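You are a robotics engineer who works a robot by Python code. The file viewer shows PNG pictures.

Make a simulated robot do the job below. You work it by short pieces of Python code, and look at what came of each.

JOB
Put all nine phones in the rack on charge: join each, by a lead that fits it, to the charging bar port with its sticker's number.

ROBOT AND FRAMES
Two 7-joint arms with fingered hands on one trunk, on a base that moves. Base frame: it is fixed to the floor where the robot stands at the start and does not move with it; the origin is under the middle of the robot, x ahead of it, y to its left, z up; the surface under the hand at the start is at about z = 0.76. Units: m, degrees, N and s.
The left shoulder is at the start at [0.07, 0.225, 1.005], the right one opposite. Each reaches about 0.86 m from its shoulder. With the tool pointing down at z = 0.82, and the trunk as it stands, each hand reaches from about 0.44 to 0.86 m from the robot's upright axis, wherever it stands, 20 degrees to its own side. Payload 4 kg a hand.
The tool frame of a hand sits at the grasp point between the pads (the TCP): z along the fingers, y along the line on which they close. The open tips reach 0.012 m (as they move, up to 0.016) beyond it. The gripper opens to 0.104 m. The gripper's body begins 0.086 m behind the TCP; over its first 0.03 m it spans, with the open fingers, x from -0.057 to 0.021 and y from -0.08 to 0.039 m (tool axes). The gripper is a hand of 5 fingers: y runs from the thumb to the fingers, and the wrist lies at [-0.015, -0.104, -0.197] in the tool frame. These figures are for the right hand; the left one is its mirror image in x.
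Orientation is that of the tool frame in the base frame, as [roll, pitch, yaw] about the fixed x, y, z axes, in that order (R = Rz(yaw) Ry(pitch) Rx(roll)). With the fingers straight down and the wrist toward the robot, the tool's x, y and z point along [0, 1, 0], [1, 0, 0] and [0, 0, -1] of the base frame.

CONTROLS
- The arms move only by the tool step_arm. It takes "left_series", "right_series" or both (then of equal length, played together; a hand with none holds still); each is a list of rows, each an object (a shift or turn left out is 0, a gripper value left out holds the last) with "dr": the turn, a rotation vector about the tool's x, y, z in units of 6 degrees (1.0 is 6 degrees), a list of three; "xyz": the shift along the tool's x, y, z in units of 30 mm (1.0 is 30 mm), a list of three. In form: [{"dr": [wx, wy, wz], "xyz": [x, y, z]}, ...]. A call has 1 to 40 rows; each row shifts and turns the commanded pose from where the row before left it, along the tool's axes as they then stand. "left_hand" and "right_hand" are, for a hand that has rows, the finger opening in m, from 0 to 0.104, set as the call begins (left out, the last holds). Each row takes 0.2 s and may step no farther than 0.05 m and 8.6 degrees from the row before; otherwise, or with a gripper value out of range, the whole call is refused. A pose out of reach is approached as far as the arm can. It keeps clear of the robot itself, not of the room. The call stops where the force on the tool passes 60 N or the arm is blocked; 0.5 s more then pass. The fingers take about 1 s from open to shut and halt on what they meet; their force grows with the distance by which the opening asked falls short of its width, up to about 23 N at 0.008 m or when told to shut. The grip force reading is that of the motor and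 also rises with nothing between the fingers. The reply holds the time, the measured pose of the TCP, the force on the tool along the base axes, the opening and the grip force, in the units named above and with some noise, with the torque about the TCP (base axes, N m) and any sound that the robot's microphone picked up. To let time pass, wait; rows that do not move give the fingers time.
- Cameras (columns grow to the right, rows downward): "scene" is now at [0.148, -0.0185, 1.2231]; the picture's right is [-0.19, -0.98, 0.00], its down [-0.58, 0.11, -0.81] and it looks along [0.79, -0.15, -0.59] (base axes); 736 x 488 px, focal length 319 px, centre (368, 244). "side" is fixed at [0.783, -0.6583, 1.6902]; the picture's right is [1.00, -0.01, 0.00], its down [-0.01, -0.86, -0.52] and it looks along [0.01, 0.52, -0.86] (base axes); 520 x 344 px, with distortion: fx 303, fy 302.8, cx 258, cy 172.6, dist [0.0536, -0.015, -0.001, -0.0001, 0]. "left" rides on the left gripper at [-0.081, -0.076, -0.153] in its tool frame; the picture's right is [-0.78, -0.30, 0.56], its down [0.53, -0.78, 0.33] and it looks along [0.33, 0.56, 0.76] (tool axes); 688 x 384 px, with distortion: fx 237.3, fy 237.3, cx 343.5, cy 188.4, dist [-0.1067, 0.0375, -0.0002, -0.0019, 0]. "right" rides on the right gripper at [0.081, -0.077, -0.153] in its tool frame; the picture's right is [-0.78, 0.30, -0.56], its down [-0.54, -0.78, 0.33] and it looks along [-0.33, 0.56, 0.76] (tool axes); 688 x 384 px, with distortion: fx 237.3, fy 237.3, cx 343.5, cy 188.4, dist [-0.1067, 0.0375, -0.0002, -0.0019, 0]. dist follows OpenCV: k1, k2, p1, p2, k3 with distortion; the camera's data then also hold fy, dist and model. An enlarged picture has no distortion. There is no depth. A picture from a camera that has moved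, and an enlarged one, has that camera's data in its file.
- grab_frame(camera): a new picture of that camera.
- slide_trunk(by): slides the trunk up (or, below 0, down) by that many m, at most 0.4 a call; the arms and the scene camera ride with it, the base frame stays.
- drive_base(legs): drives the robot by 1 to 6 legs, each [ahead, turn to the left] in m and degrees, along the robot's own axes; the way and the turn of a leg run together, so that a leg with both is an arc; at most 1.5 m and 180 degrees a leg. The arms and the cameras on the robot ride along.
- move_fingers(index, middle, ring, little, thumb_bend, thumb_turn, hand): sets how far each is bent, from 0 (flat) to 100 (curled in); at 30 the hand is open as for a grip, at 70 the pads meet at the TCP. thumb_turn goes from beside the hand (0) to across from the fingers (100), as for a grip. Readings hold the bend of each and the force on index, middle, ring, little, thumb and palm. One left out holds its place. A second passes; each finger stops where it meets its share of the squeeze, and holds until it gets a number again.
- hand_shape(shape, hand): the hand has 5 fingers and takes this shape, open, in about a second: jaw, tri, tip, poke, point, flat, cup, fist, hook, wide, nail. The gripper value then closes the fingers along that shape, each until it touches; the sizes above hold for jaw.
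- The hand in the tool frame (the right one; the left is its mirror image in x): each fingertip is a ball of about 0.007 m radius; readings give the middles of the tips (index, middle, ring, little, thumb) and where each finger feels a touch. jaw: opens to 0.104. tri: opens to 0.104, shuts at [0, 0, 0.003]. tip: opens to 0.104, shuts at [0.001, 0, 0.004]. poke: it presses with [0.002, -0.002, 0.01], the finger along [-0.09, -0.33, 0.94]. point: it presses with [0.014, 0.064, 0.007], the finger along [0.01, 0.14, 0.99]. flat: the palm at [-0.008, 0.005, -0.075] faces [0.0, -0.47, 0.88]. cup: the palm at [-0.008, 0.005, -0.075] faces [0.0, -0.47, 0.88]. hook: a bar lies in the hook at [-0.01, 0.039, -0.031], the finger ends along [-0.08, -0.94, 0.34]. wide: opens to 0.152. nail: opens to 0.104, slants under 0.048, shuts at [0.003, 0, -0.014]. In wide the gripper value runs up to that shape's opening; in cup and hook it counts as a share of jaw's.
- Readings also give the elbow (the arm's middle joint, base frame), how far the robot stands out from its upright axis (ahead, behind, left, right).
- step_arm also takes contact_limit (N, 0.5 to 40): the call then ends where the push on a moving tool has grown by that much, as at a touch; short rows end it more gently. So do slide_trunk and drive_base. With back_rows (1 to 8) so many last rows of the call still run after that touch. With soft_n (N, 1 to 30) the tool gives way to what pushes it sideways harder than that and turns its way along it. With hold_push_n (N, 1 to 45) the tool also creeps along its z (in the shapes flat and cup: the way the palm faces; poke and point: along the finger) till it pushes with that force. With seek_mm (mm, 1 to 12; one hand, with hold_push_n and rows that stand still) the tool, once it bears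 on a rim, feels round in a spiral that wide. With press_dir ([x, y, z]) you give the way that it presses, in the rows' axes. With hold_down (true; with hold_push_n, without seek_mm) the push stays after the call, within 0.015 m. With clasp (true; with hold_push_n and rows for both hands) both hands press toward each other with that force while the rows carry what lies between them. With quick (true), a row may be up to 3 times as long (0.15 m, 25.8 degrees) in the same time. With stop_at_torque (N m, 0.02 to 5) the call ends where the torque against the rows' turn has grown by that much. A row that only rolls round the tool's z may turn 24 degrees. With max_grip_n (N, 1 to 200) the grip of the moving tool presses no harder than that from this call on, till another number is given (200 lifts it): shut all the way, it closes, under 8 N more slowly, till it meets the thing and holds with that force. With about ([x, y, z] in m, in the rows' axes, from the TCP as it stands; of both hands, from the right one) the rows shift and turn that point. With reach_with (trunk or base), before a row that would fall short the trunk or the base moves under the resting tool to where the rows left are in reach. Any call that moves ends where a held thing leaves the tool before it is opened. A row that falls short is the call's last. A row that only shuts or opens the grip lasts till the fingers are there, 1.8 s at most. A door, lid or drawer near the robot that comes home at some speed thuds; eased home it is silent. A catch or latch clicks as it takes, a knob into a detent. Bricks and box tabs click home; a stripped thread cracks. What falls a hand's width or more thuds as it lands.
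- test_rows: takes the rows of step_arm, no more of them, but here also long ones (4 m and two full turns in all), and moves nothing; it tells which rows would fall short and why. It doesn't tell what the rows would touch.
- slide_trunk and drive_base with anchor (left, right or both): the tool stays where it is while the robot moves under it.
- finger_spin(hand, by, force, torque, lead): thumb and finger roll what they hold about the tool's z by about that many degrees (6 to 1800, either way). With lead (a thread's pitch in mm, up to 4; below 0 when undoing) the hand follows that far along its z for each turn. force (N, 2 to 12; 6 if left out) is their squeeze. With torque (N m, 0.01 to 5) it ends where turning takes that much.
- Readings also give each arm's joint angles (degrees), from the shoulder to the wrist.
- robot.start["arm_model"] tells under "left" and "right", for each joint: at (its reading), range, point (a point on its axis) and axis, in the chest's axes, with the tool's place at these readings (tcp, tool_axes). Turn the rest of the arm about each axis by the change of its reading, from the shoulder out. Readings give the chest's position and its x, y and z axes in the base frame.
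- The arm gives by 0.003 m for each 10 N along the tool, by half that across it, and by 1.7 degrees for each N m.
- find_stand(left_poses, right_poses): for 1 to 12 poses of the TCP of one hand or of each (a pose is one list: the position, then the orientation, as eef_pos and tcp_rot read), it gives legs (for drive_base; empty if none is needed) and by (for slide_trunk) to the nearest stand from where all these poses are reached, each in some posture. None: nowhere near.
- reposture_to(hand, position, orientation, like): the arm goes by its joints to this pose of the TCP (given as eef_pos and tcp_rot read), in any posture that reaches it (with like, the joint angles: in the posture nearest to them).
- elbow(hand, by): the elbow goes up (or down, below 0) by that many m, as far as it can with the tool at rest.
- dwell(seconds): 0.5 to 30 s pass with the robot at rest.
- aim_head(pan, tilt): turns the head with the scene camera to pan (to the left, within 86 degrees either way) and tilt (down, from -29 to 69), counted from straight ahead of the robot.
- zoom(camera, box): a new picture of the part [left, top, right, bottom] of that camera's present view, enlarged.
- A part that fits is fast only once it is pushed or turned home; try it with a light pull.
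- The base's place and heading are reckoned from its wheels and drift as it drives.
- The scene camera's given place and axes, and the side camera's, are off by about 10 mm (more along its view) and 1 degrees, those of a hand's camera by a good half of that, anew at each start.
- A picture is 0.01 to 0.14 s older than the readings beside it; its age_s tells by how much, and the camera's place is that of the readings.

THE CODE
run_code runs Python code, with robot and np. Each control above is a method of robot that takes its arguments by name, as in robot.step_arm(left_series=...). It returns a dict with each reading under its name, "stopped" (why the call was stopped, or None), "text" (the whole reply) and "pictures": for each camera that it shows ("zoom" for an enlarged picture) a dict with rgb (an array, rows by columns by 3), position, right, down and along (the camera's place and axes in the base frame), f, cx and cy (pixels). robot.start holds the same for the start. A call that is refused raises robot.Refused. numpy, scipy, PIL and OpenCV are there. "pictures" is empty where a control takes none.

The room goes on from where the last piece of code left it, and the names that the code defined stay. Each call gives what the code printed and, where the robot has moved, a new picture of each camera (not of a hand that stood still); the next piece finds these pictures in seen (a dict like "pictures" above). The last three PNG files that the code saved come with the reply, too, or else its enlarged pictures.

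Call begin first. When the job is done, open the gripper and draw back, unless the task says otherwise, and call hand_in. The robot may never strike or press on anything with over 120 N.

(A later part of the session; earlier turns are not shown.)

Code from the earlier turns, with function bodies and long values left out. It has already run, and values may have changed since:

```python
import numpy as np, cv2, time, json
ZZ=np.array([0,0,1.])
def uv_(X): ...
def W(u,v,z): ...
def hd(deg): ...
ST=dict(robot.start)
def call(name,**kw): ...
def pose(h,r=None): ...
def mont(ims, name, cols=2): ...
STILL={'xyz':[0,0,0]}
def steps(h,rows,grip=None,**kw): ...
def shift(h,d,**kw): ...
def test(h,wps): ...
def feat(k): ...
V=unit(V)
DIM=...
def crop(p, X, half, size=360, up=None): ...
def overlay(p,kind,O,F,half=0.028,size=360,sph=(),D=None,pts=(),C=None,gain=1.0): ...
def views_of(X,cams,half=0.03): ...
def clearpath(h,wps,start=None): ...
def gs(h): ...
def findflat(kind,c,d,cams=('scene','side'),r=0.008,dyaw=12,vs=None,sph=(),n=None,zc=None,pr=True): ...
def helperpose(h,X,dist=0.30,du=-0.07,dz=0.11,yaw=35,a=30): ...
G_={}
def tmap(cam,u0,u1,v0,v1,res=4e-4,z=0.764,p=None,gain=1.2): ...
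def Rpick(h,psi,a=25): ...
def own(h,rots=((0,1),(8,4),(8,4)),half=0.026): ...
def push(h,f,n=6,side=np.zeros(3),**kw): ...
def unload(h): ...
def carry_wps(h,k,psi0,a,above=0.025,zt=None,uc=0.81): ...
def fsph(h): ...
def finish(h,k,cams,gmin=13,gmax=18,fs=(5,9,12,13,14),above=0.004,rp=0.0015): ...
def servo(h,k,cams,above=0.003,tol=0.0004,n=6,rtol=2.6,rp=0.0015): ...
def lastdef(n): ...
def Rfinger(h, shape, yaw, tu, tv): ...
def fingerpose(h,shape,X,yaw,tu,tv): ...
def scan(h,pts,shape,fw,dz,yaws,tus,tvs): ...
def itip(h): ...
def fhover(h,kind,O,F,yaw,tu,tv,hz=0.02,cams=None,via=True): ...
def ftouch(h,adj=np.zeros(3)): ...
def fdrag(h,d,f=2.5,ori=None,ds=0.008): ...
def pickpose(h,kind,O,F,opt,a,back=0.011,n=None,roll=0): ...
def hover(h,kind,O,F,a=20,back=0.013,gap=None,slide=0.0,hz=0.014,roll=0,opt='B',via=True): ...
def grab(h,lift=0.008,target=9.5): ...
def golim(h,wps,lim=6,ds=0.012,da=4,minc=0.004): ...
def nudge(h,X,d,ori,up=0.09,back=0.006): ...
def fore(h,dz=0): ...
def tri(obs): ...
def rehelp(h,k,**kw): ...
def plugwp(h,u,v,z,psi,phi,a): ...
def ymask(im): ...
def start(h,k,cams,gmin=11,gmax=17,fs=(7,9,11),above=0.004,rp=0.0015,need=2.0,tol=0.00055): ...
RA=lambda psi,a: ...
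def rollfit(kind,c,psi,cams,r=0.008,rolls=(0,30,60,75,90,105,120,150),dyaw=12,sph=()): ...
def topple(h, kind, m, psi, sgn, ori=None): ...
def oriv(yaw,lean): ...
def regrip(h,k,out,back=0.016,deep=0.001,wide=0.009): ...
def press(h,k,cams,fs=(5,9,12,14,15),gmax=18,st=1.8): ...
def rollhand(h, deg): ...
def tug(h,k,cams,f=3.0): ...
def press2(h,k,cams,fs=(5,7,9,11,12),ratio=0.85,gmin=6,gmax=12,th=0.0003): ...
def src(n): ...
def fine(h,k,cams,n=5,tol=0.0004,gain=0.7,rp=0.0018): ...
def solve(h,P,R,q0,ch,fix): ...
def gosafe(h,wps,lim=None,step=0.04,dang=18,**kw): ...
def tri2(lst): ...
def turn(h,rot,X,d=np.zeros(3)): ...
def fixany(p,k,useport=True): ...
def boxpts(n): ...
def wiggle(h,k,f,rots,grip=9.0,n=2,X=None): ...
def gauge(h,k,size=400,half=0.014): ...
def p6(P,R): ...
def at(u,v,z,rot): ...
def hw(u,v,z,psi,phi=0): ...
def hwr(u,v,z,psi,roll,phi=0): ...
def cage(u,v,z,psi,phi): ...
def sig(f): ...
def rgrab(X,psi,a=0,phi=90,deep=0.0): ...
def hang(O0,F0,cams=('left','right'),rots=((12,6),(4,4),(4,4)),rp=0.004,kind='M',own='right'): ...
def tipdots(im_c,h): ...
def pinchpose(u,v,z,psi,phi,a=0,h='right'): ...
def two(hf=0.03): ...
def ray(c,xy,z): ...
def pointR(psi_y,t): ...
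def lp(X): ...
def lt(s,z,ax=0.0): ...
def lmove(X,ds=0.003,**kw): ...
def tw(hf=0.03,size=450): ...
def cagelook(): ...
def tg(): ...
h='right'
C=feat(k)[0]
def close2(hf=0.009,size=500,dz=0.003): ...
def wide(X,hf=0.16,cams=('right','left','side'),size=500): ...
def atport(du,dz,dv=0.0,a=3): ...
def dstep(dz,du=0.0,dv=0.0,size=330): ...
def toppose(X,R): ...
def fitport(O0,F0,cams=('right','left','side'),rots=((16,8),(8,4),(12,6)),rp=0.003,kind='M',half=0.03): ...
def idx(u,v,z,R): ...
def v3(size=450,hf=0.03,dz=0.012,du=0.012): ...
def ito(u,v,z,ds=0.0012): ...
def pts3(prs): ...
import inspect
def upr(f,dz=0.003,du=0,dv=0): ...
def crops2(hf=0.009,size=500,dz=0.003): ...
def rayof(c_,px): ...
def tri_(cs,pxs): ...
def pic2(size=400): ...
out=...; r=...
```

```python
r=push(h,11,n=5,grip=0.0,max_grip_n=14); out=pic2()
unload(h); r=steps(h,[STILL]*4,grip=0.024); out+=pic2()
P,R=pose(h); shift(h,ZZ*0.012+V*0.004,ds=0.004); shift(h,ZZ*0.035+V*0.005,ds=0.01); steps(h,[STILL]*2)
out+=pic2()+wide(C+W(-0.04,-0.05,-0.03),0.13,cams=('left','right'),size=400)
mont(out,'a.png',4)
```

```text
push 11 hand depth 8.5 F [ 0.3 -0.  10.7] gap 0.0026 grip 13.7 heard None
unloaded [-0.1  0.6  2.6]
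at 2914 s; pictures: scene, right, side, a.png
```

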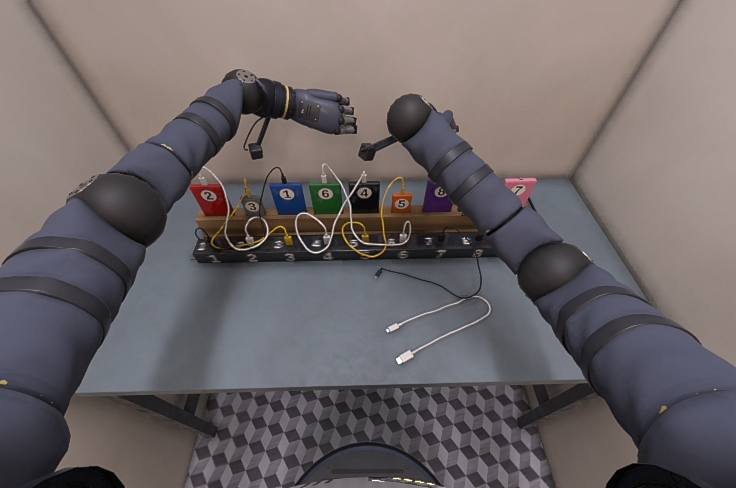

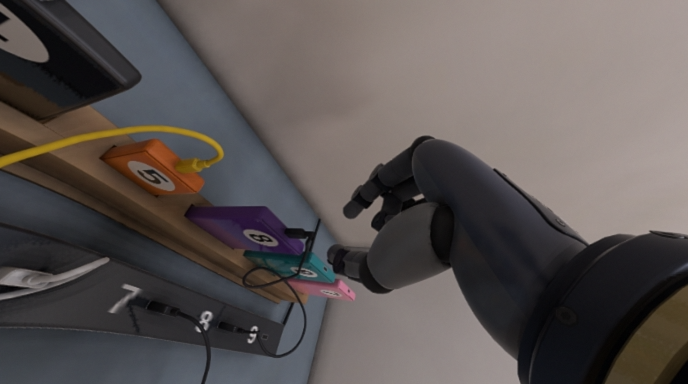

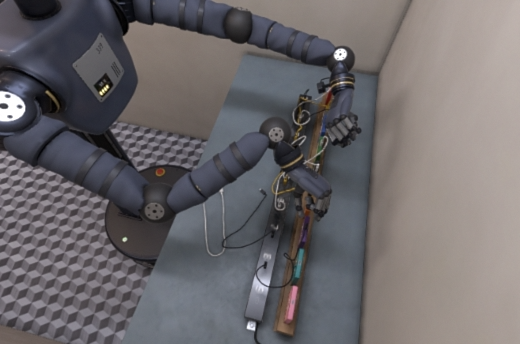

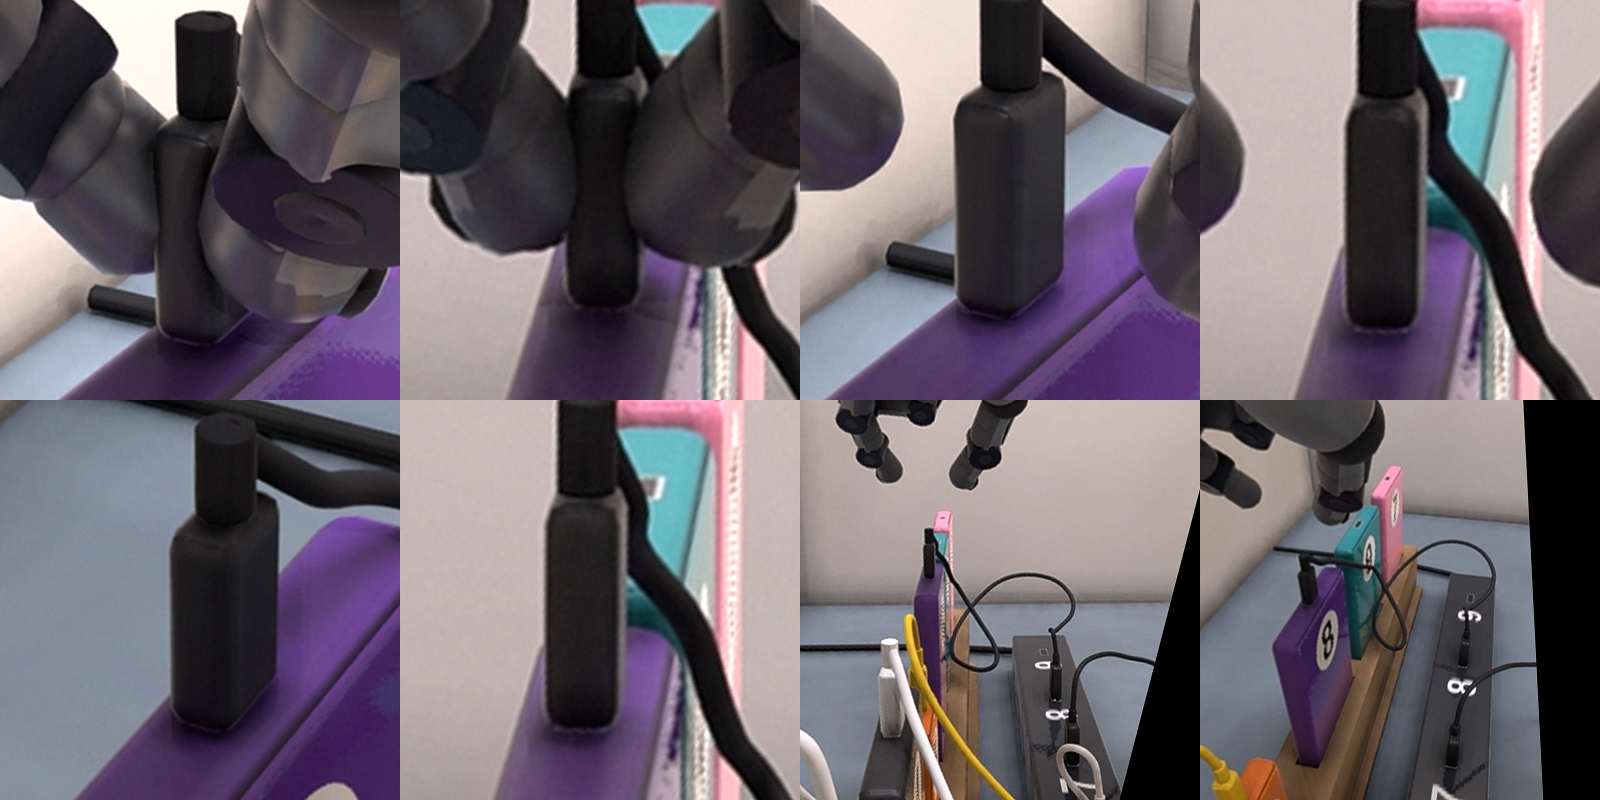

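```python
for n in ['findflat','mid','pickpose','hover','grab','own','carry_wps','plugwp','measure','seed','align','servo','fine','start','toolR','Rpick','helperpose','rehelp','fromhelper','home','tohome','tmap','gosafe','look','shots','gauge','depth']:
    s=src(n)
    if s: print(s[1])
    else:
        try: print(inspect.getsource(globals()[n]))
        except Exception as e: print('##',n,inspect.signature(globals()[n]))
print(DIM)
mont(wide(C,0.2,cams=('side',),size=300),'a.png',1)
```

```text
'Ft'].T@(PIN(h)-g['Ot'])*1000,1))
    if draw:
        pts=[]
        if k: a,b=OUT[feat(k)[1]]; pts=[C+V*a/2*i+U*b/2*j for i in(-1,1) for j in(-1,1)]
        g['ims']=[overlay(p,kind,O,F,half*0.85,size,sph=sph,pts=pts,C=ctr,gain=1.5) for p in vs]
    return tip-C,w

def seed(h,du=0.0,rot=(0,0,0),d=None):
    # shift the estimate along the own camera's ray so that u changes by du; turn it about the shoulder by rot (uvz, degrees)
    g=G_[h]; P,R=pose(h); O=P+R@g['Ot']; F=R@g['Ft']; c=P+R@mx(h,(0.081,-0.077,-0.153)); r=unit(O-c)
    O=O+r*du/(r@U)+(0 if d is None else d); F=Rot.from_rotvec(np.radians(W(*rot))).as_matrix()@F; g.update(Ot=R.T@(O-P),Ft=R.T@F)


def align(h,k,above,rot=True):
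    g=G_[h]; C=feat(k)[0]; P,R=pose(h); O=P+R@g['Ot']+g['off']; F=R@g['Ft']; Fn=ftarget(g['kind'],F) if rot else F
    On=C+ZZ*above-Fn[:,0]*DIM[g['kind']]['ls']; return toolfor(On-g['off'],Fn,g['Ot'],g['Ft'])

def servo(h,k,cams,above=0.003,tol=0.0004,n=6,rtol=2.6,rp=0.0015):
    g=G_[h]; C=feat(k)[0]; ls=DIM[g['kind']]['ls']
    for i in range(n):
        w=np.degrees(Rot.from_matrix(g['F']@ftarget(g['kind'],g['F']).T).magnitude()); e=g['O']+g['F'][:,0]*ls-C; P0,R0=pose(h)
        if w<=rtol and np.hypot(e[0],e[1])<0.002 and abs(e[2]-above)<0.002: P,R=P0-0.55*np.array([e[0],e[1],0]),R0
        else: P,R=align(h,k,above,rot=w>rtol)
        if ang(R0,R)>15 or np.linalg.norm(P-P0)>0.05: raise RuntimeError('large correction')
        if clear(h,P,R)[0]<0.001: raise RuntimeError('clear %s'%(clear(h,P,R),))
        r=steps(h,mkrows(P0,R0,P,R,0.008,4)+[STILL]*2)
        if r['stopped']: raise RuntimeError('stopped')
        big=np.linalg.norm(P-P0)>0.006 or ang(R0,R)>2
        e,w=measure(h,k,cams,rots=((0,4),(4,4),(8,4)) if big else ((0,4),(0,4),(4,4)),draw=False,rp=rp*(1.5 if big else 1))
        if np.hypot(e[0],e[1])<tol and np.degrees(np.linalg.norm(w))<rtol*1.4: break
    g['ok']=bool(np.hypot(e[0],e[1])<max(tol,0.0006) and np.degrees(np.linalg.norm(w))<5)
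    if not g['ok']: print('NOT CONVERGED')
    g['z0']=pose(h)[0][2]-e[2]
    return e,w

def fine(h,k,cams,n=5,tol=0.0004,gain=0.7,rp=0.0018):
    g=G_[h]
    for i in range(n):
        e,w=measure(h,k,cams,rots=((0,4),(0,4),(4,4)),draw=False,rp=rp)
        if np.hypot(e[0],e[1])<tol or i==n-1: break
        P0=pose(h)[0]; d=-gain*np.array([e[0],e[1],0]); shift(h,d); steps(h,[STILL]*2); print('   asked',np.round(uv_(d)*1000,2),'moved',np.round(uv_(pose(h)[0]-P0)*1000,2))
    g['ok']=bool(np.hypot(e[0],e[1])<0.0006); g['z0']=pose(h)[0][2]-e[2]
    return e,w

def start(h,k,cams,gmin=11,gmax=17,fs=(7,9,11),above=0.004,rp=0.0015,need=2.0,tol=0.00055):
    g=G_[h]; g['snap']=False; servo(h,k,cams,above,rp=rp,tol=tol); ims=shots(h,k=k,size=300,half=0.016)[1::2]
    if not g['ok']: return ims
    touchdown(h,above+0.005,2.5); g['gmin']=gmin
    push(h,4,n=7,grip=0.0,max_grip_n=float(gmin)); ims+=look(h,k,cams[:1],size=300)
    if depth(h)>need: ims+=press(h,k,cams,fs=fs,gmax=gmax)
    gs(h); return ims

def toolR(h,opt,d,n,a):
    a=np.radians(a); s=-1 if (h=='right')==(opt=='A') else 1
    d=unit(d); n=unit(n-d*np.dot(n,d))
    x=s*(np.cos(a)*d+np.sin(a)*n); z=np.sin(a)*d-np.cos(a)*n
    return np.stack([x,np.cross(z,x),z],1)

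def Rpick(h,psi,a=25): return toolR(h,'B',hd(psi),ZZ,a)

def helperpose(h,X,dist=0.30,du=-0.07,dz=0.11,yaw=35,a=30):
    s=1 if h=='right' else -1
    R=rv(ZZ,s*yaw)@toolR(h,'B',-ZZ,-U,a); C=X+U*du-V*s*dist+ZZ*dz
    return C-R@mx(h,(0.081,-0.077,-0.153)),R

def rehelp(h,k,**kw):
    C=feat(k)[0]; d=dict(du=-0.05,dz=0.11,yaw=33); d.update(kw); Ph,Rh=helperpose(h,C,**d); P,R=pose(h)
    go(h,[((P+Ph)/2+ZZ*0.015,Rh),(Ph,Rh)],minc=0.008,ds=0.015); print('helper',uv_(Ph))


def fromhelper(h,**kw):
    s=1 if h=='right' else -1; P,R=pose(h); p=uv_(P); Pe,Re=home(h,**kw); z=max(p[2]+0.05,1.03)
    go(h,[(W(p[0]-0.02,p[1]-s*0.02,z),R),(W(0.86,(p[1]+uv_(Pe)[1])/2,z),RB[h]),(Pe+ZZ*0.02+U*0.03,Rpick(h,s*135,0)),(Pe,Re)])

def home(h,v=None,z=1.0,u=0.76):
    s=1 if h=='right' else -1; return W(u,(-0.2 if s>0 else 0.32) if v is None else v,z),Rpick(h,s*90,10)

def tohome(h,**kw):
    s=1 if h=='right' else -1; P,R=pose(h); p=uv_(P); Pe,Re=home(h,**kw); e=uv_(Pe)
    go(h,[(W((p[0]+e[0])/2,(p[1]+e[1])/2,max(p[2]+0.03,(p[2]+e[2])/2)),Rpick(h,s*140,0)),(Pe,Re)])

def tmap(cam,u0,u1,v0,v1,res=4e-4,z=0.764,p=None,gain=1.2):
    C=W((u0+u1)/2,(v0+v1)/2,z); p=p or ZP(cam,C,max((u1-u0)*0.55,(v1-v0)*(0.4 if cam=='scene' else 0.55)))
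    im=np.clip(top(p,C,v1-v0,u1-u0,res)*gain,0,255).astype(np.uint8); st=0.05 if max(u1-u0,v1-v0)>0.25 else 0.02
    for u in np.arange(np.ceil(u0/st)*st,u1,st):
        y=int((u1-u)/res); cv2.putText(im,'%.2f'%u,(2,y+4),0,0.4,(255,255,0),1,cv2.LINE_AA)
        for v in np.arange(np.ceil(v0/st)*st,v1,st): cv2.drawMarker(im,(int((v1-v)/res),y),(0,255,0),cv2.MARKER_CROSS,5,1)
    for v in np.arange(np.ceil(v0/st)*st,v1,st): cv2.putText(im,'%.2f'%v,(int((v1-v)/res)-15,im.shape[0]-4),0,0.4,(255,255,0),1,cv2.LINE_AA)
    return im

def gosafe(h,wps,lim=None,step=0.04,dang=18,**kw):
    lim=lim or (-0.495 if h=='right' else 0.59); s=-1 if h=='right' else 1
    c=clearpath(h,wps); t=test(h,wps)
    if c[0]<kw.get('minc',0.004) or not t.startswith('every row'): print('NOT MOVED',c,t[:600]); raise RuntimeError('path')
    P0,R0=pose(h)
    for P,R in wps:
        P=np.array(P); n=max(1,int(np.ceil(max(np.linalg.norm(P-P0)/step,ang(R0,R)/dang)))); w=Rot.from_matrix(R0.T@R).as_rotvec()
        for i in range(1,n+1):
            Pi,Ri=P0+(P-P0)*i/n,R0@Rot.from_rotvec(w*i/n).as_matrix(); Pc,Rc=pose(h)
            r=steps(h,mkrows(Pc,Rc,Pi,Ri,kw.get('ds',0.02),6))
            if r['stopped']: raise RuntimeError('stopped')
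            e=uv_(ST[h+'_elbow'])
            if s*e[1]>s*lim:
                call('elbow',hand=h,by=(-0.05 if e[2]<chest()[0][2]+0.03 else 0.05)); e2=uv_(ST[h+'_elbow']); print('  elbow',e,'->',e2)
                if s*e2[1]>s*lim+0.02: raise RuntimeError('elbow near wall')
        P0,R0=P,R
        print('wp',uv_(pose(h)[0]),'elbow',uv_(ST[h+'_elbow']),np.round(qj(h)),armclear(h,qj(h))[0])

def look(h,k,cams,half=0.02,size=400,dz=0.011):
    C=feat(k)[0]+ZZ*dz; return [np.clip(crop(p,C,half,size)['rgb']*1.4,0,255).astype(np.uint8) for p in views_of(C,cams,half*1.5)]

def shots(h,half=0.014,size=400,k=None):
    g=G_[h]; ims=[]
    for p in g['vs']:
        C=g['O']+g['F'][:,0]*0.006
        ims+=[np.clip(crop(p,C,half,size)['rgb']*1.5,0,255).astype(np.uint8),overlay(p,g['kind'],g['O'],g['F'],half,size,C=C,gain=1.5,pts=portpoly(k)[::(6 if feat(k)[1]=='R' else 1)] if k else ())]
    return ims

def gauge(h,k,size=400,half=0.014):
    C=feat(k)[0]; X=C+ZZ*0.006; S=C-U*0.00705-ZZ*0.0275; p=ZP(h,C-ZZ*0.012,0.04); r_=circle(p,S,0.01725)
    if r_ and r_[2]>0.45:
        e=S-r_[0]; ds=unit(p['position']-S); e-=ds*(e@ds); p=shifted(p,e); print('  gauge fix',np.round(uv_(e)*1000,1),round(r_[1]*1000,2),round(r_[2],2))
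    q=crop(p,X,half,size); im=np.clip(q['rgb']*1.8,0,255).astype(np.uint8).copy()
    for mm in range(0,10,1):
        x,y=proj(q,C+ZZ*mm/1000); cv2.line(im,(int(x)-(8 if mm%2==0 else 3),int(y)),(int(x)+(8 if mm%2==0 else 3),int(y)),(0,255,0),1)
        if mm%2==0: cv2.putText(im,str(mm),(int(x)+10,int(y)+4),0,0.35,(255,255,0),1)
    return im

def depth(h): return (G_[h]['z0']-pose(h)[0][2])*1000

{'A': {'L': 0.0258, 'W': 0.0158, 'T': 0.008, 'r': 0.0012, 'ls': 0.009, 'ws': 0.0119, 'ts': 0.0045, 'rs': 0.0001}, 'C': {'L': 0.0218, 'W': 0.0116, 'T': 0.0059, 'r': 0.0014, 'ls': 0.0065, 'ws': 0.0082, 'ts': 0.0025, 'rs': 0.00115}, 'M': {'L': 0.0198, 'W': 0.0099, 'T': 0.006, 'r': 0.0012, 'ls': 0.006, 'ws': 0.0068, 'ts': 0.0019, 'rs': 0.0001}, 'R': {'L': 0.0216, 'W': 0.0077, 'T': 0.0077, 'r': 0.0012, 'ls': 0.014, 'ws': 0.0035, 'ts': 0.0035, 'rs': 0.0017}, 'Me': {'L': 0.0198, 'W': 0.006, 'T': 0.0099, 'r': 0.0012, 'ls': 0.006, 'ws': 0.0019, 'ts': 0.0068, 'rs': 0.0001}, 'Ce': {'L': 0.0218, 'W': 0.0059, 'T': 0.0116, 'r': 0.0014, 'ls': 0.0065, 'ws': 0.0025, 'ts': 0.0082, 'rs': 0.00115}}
at 2914 s; pictures: a.png
```

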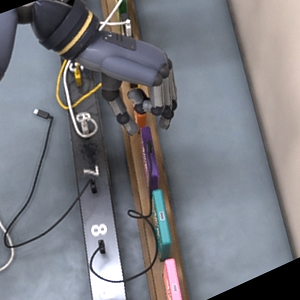

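```python
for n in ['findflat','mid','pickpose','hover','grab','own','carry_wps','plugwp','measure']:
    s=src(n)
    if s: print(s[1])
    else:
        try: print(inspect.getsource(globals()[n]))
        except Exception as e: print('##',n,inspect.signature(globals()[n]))
mont([np.zeros((20,20,3),np.uint8)],'a.png',1)
```

```text
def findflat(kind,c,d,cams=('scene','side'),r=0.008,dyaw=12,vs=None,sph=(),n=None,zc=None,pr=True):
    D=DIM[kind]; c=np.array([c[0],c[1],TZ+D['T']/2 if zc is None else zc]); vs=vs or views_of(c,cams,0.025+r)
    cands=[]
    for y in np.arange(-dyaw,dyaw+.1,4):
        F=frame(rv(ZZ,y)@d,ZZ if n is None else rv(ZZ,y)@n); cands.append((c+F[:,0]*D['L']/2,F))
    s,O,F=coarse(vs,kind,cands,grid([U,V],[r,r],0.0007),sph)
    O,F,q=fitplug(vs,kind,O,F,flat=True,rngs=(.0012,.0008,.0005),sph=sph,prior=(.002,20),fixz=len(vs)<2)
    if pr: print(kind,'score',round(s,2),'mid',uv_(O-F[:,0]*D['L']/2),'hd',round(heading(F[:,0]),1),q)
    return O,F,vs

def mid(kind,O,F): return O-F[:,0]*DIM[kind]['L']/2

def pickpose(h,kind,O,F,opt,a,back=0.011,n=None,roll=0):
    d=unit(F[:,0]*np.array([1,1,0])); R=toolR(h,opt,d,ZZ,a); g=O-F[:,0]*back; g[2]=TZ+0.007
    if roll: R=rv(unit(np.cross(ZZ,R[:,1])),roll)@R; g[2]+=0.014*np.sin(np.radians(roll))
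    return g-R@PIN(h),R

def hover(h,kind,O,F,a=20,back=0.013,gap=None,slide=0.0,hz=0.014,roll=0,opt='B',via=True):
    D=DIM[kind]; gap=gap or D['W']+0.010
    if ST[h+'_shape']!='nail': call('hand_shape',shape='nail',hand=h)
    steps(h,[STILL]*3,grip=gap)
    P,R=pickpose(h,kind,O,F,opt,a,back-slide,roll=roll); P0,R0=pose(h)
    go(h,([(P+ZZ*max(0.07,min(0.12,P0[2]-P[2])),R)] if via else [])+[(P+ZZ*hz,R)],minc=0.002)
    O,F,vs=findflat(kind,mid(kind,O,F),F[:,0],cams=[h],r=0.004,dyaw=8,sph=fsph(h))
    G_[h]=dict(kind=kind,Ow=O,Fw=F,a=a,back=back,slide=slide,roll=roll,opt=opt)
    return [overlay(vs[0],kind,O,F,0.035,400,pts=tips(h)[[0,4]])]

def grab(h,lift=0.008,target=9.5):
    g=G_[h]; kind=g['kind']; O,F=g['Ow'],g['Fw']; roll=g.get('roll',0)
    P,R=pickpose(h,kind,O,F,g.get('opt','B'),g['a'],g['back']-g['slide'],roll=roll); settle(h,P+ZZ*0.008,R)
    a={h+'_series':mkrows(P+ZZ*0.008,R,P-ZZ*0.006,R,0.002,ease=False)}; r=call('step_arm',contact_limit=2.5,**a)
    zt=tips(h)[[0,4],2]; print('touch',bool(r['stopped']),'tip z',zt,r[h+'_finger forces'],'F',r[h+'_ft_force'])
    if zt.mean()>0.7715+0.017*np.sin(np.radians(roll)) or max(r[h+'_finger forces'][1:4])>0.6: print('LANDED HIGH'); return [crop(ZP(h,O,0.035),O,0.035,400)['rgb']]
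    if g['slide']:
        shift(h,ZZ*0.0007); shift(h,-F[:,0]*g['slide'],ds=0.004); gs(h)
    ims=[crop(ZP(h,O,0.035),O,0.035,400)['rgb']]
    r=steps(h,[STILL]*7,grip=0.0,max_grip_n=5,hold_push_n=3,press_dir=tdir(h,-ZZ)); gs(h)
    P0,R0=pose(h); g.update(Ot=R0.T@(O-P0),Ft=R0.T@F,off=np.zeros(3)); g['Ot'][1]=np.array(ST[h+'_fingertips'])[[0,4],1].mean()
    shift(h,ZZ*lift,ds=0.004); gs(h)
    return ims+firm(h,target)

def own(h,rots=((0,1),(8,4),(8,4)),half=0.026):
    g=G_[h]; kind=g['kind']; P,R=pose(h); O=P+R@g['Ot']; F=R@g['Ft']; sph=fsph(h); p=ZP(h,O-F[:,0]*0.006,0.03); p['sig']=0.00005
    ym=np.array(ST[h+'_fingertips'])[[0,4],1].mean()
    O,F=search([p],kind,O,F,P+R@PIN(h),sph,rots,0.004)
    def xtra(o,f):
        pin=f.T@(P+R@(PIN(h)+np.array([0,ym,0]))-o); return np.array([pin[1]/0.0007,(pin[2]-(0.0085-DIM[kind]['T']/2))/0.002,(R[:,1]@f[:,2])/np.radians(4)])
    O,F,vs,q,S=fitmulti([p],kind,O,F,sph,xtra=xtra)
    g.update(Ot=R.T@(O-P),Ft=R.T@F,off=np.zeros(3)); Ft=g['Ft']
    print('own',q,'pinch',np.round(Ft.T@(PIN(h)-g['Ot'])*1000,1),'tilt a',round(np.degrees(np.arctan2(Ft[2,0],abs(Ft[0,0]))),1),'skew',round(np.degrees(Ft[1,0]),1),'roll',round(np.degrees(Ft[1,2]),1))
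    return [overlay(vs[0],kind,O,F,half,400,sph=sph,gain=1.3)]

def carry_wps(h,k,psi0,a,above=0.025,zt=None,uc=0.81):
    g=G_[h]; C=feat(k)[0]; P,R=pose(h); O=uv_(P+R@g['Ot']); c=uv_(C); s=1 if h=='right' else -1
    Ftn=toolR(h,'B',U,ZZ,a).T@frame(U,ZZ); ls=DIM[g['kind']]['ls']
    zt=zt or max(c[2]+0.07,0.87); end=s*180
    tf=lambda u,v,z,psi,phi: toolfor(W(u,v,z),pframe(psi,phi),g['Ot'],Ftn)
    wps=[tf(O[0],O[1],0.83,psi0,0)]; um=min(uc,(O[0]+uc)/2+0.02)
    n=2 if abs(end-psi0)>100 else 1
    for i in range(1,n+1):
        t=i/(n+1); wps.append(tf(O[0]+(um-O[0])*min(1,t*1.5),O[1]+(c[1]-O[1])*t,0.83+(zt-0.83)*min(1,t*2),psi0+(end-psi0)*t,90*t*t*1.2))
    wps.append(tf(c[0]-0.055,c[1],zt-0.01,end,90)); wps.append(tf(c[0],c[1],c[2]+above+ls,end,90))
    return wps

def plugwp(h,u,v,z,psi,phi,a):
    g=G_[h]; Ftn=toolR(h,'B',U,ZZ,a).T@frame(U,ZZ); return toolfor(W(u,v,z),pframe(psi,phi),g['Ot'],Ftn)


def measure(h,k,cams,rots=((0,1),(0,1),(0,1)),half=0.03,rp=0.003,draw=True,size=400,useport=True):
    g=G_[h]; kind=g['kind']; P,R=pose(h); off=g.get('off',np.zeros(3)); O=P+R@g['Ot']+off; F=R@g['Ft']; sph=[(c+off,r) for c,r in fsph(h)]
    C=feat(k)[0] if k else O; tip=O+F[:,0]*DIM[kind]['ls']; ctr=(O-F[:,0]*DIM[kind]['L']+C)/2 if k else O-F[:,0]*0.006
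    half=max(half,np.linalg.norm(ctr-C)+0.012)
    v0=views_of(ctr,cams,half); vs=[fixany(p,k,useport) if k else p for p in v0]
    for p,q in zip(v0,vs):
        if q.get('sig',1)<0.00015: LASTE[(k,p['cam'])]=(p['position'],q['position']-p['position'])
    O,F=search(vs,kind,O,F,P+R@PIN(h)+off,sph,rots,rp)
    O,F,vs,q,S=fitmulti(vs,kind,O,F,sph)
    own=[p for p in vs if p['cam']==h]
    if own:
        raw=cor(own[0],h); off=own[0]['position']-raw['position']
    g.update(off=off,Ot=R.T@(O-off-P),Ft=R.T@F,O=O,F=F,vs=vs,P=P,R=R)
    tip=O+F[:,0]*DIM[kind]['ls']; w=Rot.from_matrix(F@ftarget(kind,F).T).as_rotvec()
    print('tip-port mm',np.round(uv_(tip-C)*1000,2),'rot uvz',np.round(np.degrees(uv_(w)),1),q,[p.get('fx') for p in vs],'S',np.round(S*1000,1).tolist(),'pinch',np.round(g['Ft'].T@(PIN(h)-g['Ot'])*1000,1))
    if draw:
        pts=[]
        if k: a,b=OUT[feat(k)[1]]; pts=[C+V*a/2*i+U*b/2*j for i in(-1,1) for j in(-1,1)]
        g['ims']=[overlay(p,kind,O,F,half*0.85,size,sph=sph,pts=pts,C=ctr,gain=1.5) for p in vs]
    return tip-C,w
at 2914 s; pictures: a.png
```

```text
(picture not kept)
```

```python
P,R=pose(h); RD0=Rpick('right',90,0)
gosafe(h,[(P+ZZ*0.04,R),(W(0.92,-0.22,1.04),RD0),(W(0.78,-0.34,1.0),Rpick('right',90,10))])
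call('hand_shape',shape='nail',hand=h)
print(ST['scene_pan'] if 'scene_pan' in ST else [k_ for k_ in ST if 'head' in k_ or 'pan' in k_])
mont([tmap('scene',0.58,1.02,-0.40,0.10,res=5e-4),tmap('side',0.58,1.02,-0.40,0.10,res=5e-4)],'a.png',2)
```

```text
wp [ 0.9748 -0.1249  1.0203] elbow [ 0.6377 -0.2062  1.0558] [ 61.   8. -44.  74.  -6. -97.  18.] (0.123, 'pip_i', 'ph8')
wp [ 0.9214 -0.221   1.0402] elbow [ 0.5968 -0.293   1.0276] [  51.   21.  -13.   91.   24. -100.   12.] (0.1472, 'pip_m', 'ph9')
wp [ 0.7805 -0.3398  1.    ] elbow [ 0.4569 -0.3784  0.973 ] [  22.   37.   16.  111.   49. -100.    8.] (0.1394, 'forearm0.0', 'wallR')
['robot x, y, heading', 'head pan, tilt']
at 2923 s; pictures: scene, right, side, a.png
```

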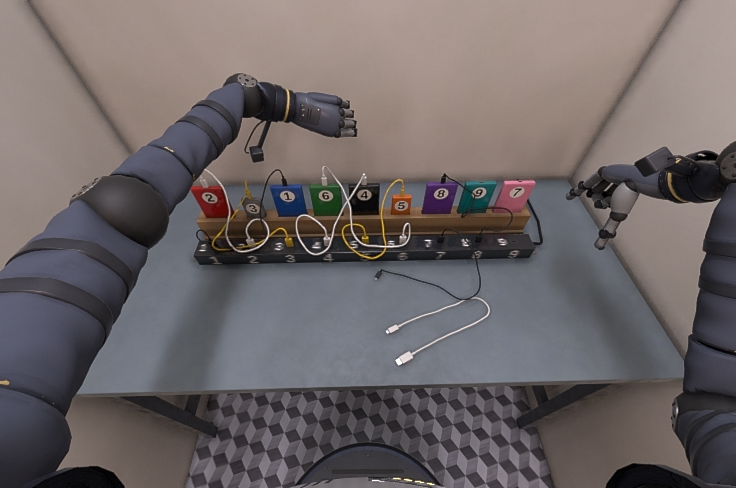

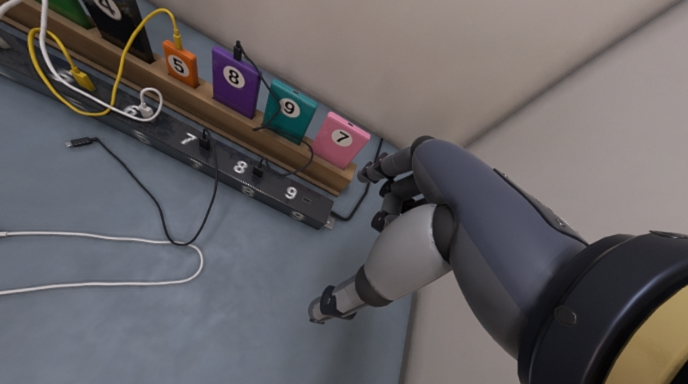

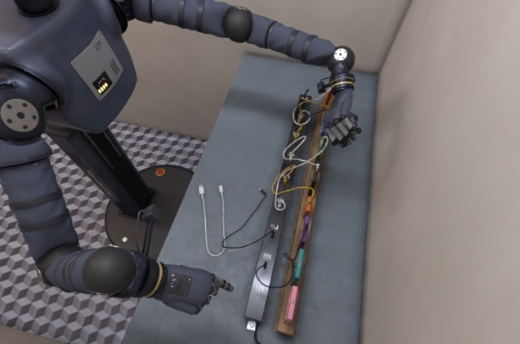

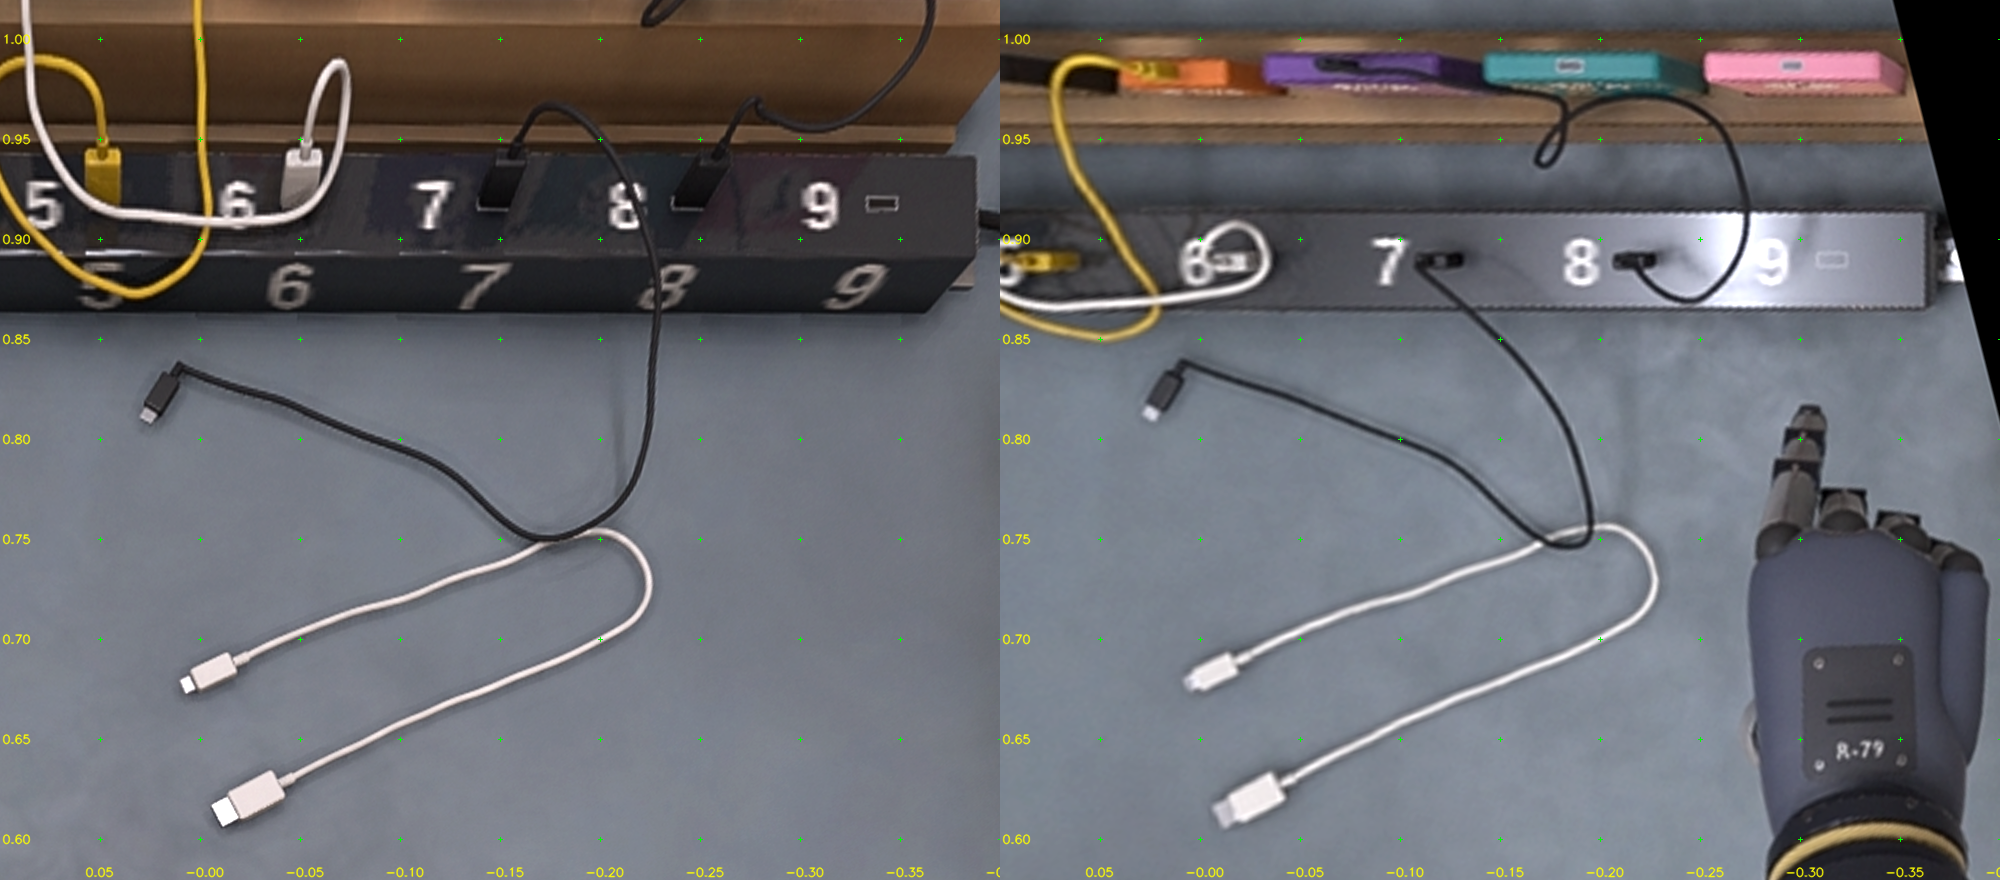

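```python
k=('b',9); C=feat(k)[0]; print(uv_(C))
O,F,vs=findflat('A',W(0.622,-0.028,0),hd(117))
Ph,Rh=helperpose('left',C,du=-0.05,dz=0.225,dist=0.42,yaw=38); print(uv_(Ph),uv_(pose('left')[0]),test('left',[(Ph,Rh)])[:200],clearpath('left',[(Ph,Rh)]))
Pp,Rp=pickpose(h,'A',O,F,'B',22,0.016)
wps=[(W(0.70,-0.15,0.95),Rpick(h,105,15)),(Pp+ZZ*0.10,Rp)]
print(test(h,wps+[(Pp,Rp)])[:400],clearpath(h,wps))
mont([overlay(v_,'A',O,F,0.035,400) for v_ in vs],'a.png',2)
```

```text
[ 0.8912 -0.3204  0.7982]
A score 0.58 mid [ 0.6221 -0.0288  0.7638] hd 117.3 [(243, 0.68), (229, 0.57)]
[ 0.9301 -0.0676  1.0168] [1.0522 0.0875 1.0214] every row is in reach
left fingertips at the last pose, as now bent (base frame): [[0.87, -0.289, 1.02], [0.867, -0.261, 1.047], [0.869, -0.26, 1.066], [0.87, -0.259, 1.078], [0.886, -0.274, 1.021]] (0.0905, 'cam', 'ph1')
every row is in reach
right fingertips at the last pose, as now bent (base frame): [[0.653, -0.165, 0.751], [0.599, -0.205, 0.794], [0.6, -0.224, 0.796], [0.602, -0.236, 0.797], [0.54, -0.192, 0.752]] (0.1087, 'pip_m', 'table')
at 2926 s; pictures: scene, side, a.png
```

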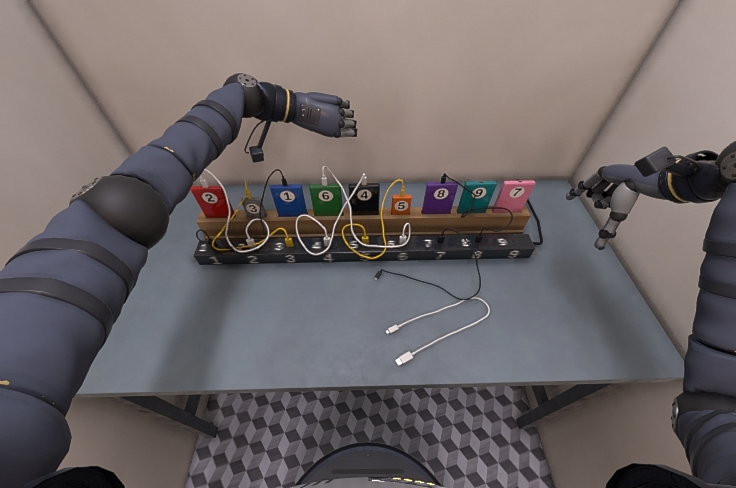

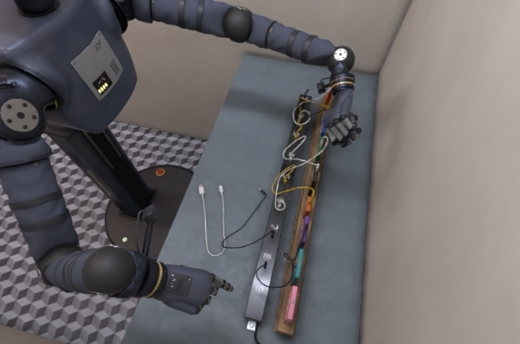

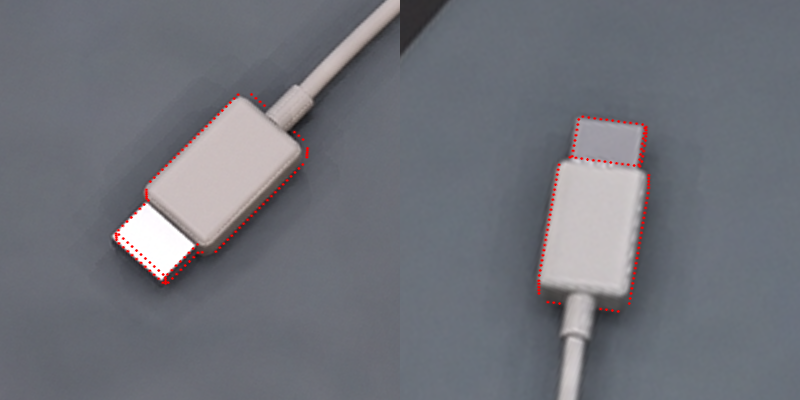

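```python
steps(h,[STILL]*4,grip=0.026)
gosafe(h,wps)
ims=hover(h,'A',O,F,a=22,back=0.016,via=False)
mont(ims,'a.png',1)
```

```text
wp [ 0.6993 -0.1497  0.9513] elbow [ 0.4098 -0.3327  0.9228] [  9.  29.   0. 134.  47. -97.  20.] (0.1764, 'forearm0.0', 'table')
wp [ 0.6206 -0.0281  0.8523] elbow [ 0.3222 -0.2779  0.8959] [ -8.  20. -16. 134.  36. -80.  11.] (0.1083, 'pip_m', 'table')
A score 0.7 mid [ 0.6199 -0.0303  0.7635] hd 116.7 [(165, 0.93)]
at 2941 s; pictures: scene, right, side, a.png
```

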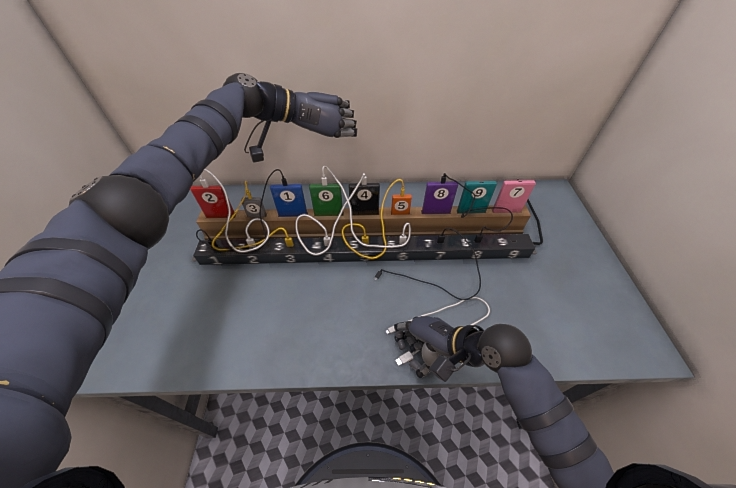

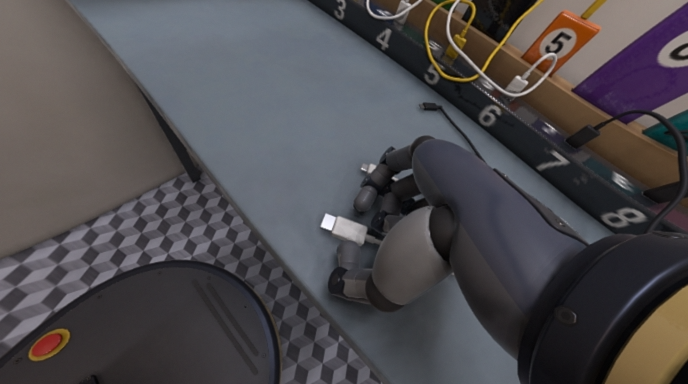

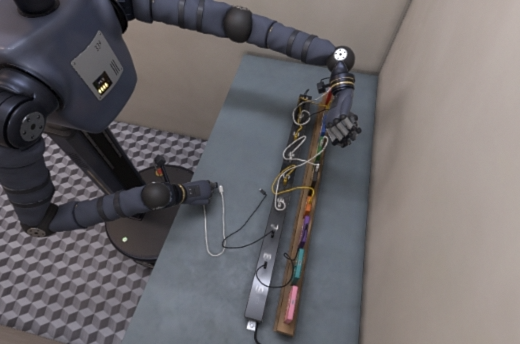

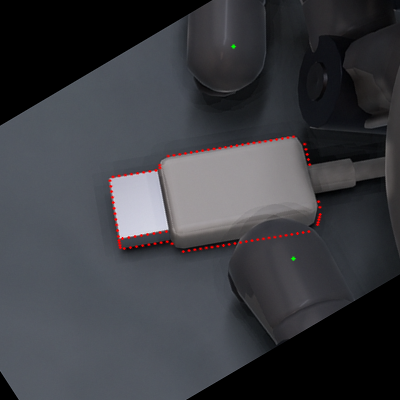

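```python
ims=grab(h)
ims+=own(h)
mont(ims,'a.png',4)
```

```text
touch True tip z [0.7687 0.769 ] [0.0, 0.0, 0.0, 0.1, 0.6, 0.1] F [0.7, -0.6, 0.2]
gap 0.0107 motor 5.0 ff [7.8, 0.0, 0.0, 0.0, 6.3] tips [0.0045, 0.012, -0.0132] [0.0026, -0.0151, -0.0147] touch ([0.001, 0.0078, -0.0098], [0.0024, -0.0092, -0.0127]) F [0.4, -1.2, 2.7] z 0.7541
gap 0.0106 motor 3.1 ff [4.4, 0.0, 0.1, 0.0, 4.4] tips [0.003, 0.0121, -0.0132] [0.0023, -0.0149, -0.0151] touch ([0.0017, 0.0068, -0.0119], [0.0018, -0.0089, -0.014]) F [-0.9, -0.6, 0.5] z 0.7603
max_grip 20.5 gap 0.0101 motor 9.0 ff [8.9, 0.0, 0.0, 0.0, 9.0] tips [0.0037, 0.0124, -0.0126] [0.0023, -0.0149, -0.0151] touch ([0.0011, 0.0069, -0.0105], [0.0009, -0.009, -0.0121]) F [-0.5, -0.8, -0.7] z 0.7602
own [(176, 0.96)] pinch [-16.3  -1.7   7.5] tilt a 22.6 skew -3.8 roll 1.2
own [(145, 0.96)] pinch [-16.5  -1.6   7.6] tilt a 23.8 skew -3.3 roll 1.0
at 2951 s; pictures: scene, right, side, a.png
```

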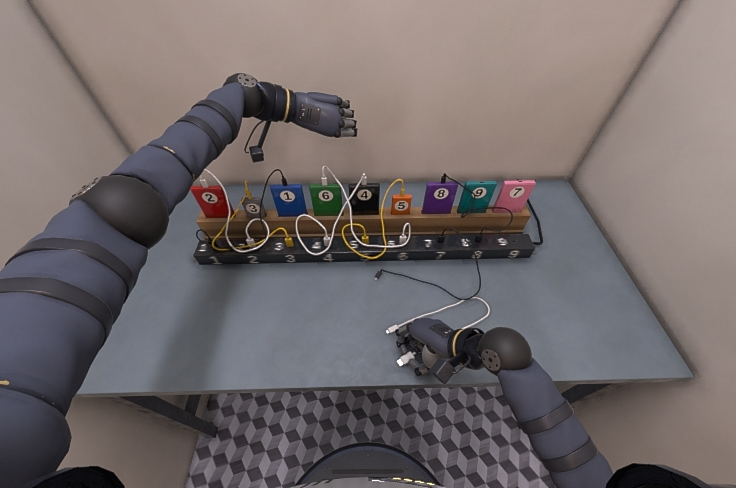

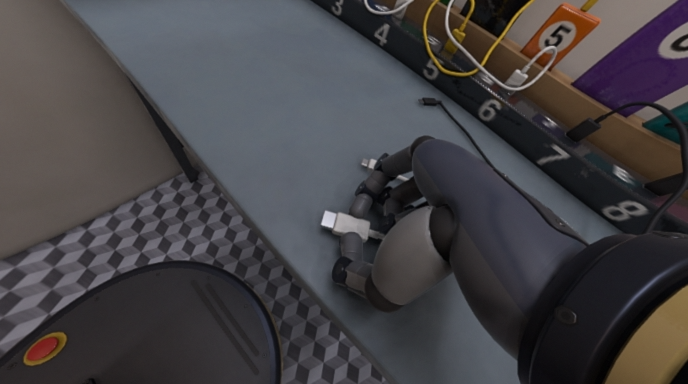

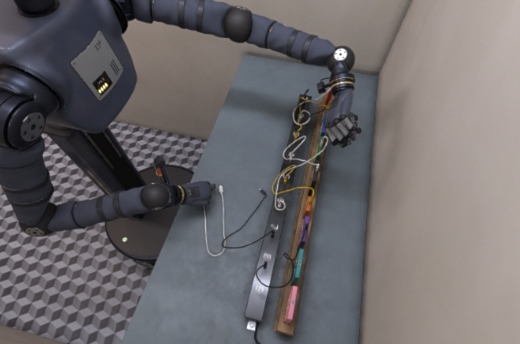

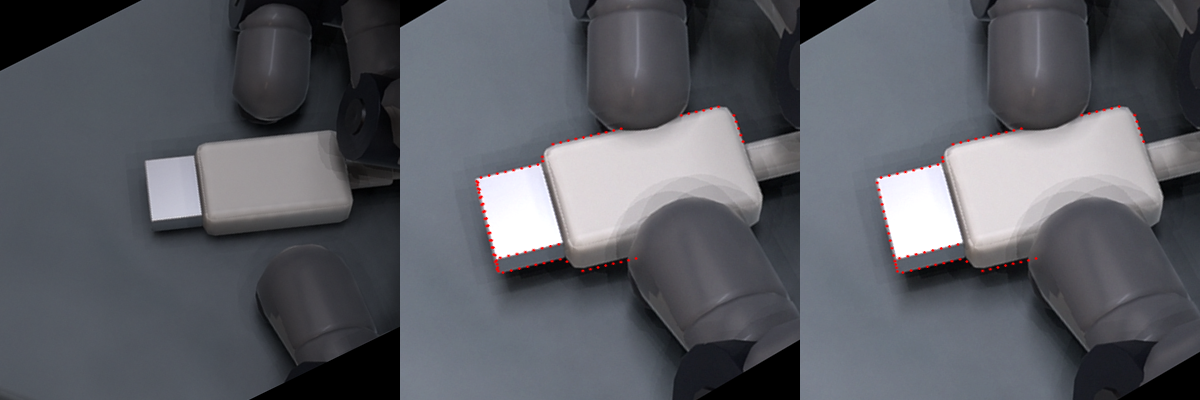

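```python
g=G_[h]
wps=carry_wps(h,k,117,22,above=0.025)
for P,R in wps: print(np.round(uv_(P+R@g['Ot']),3))
print(test(h,wps)[:300],clearpath(h,wps))
gosafe(h,wps[:2]); gs(h)
mont([tmap('scene',0.58,1.02,-0.40,0.10,res=7e-4),tmap('side',0.58,1.02,-0.40,0.10,res=7e-4)],'a.png',2)
```

```text
[ 0.611 -0.02   0.83 ]
[ 0.701 -0.17   0.87 ]
[ 0.836 -0.32   0.86 ]
[ 0.891 -0.32   0.832]
every row is in reach
right fingertips at the last pose, as now bent (base frame): [[0.781, -0.512, 0.849], [0.741, -0.516, 0.879], [0.74, -0.519, 0.896], [0.74, -0.519, 0.909], [0.773, -0.538, 0.852]] (0.0224, 'pip_m', 'table')
wp [ 0.6194 -0.0305  0.8231] elbow [ 0.3061 -0.285   0.8966] [-11.  21. -16. 131.  36. -75.   9.] (0.0803, 'pip_m', 'table')
wp [ 0.7151 -0.1754  0.8691] elbow [ 0.3976 -0.3891  0.9635] [  8.  42. -11. 120.  62. -78. -30.] (0.1252, 'forearm0.0', 'wallR')
gap 0.0102 motor 9.3 ff [9.0, 0.1, 0.0, 0.0, 9.0] tips [0.0037, 0.0124, -0.0126] [0.0033, -0.015, -0.0156] touch ([0.0016, 0.0067, -0.009], [0.0021, -0.0096, -0.0117]) F [-0.6, -0.2, -0.4] z 0.8691
at 2957 s; pictures: scene, right, side, a.png
```

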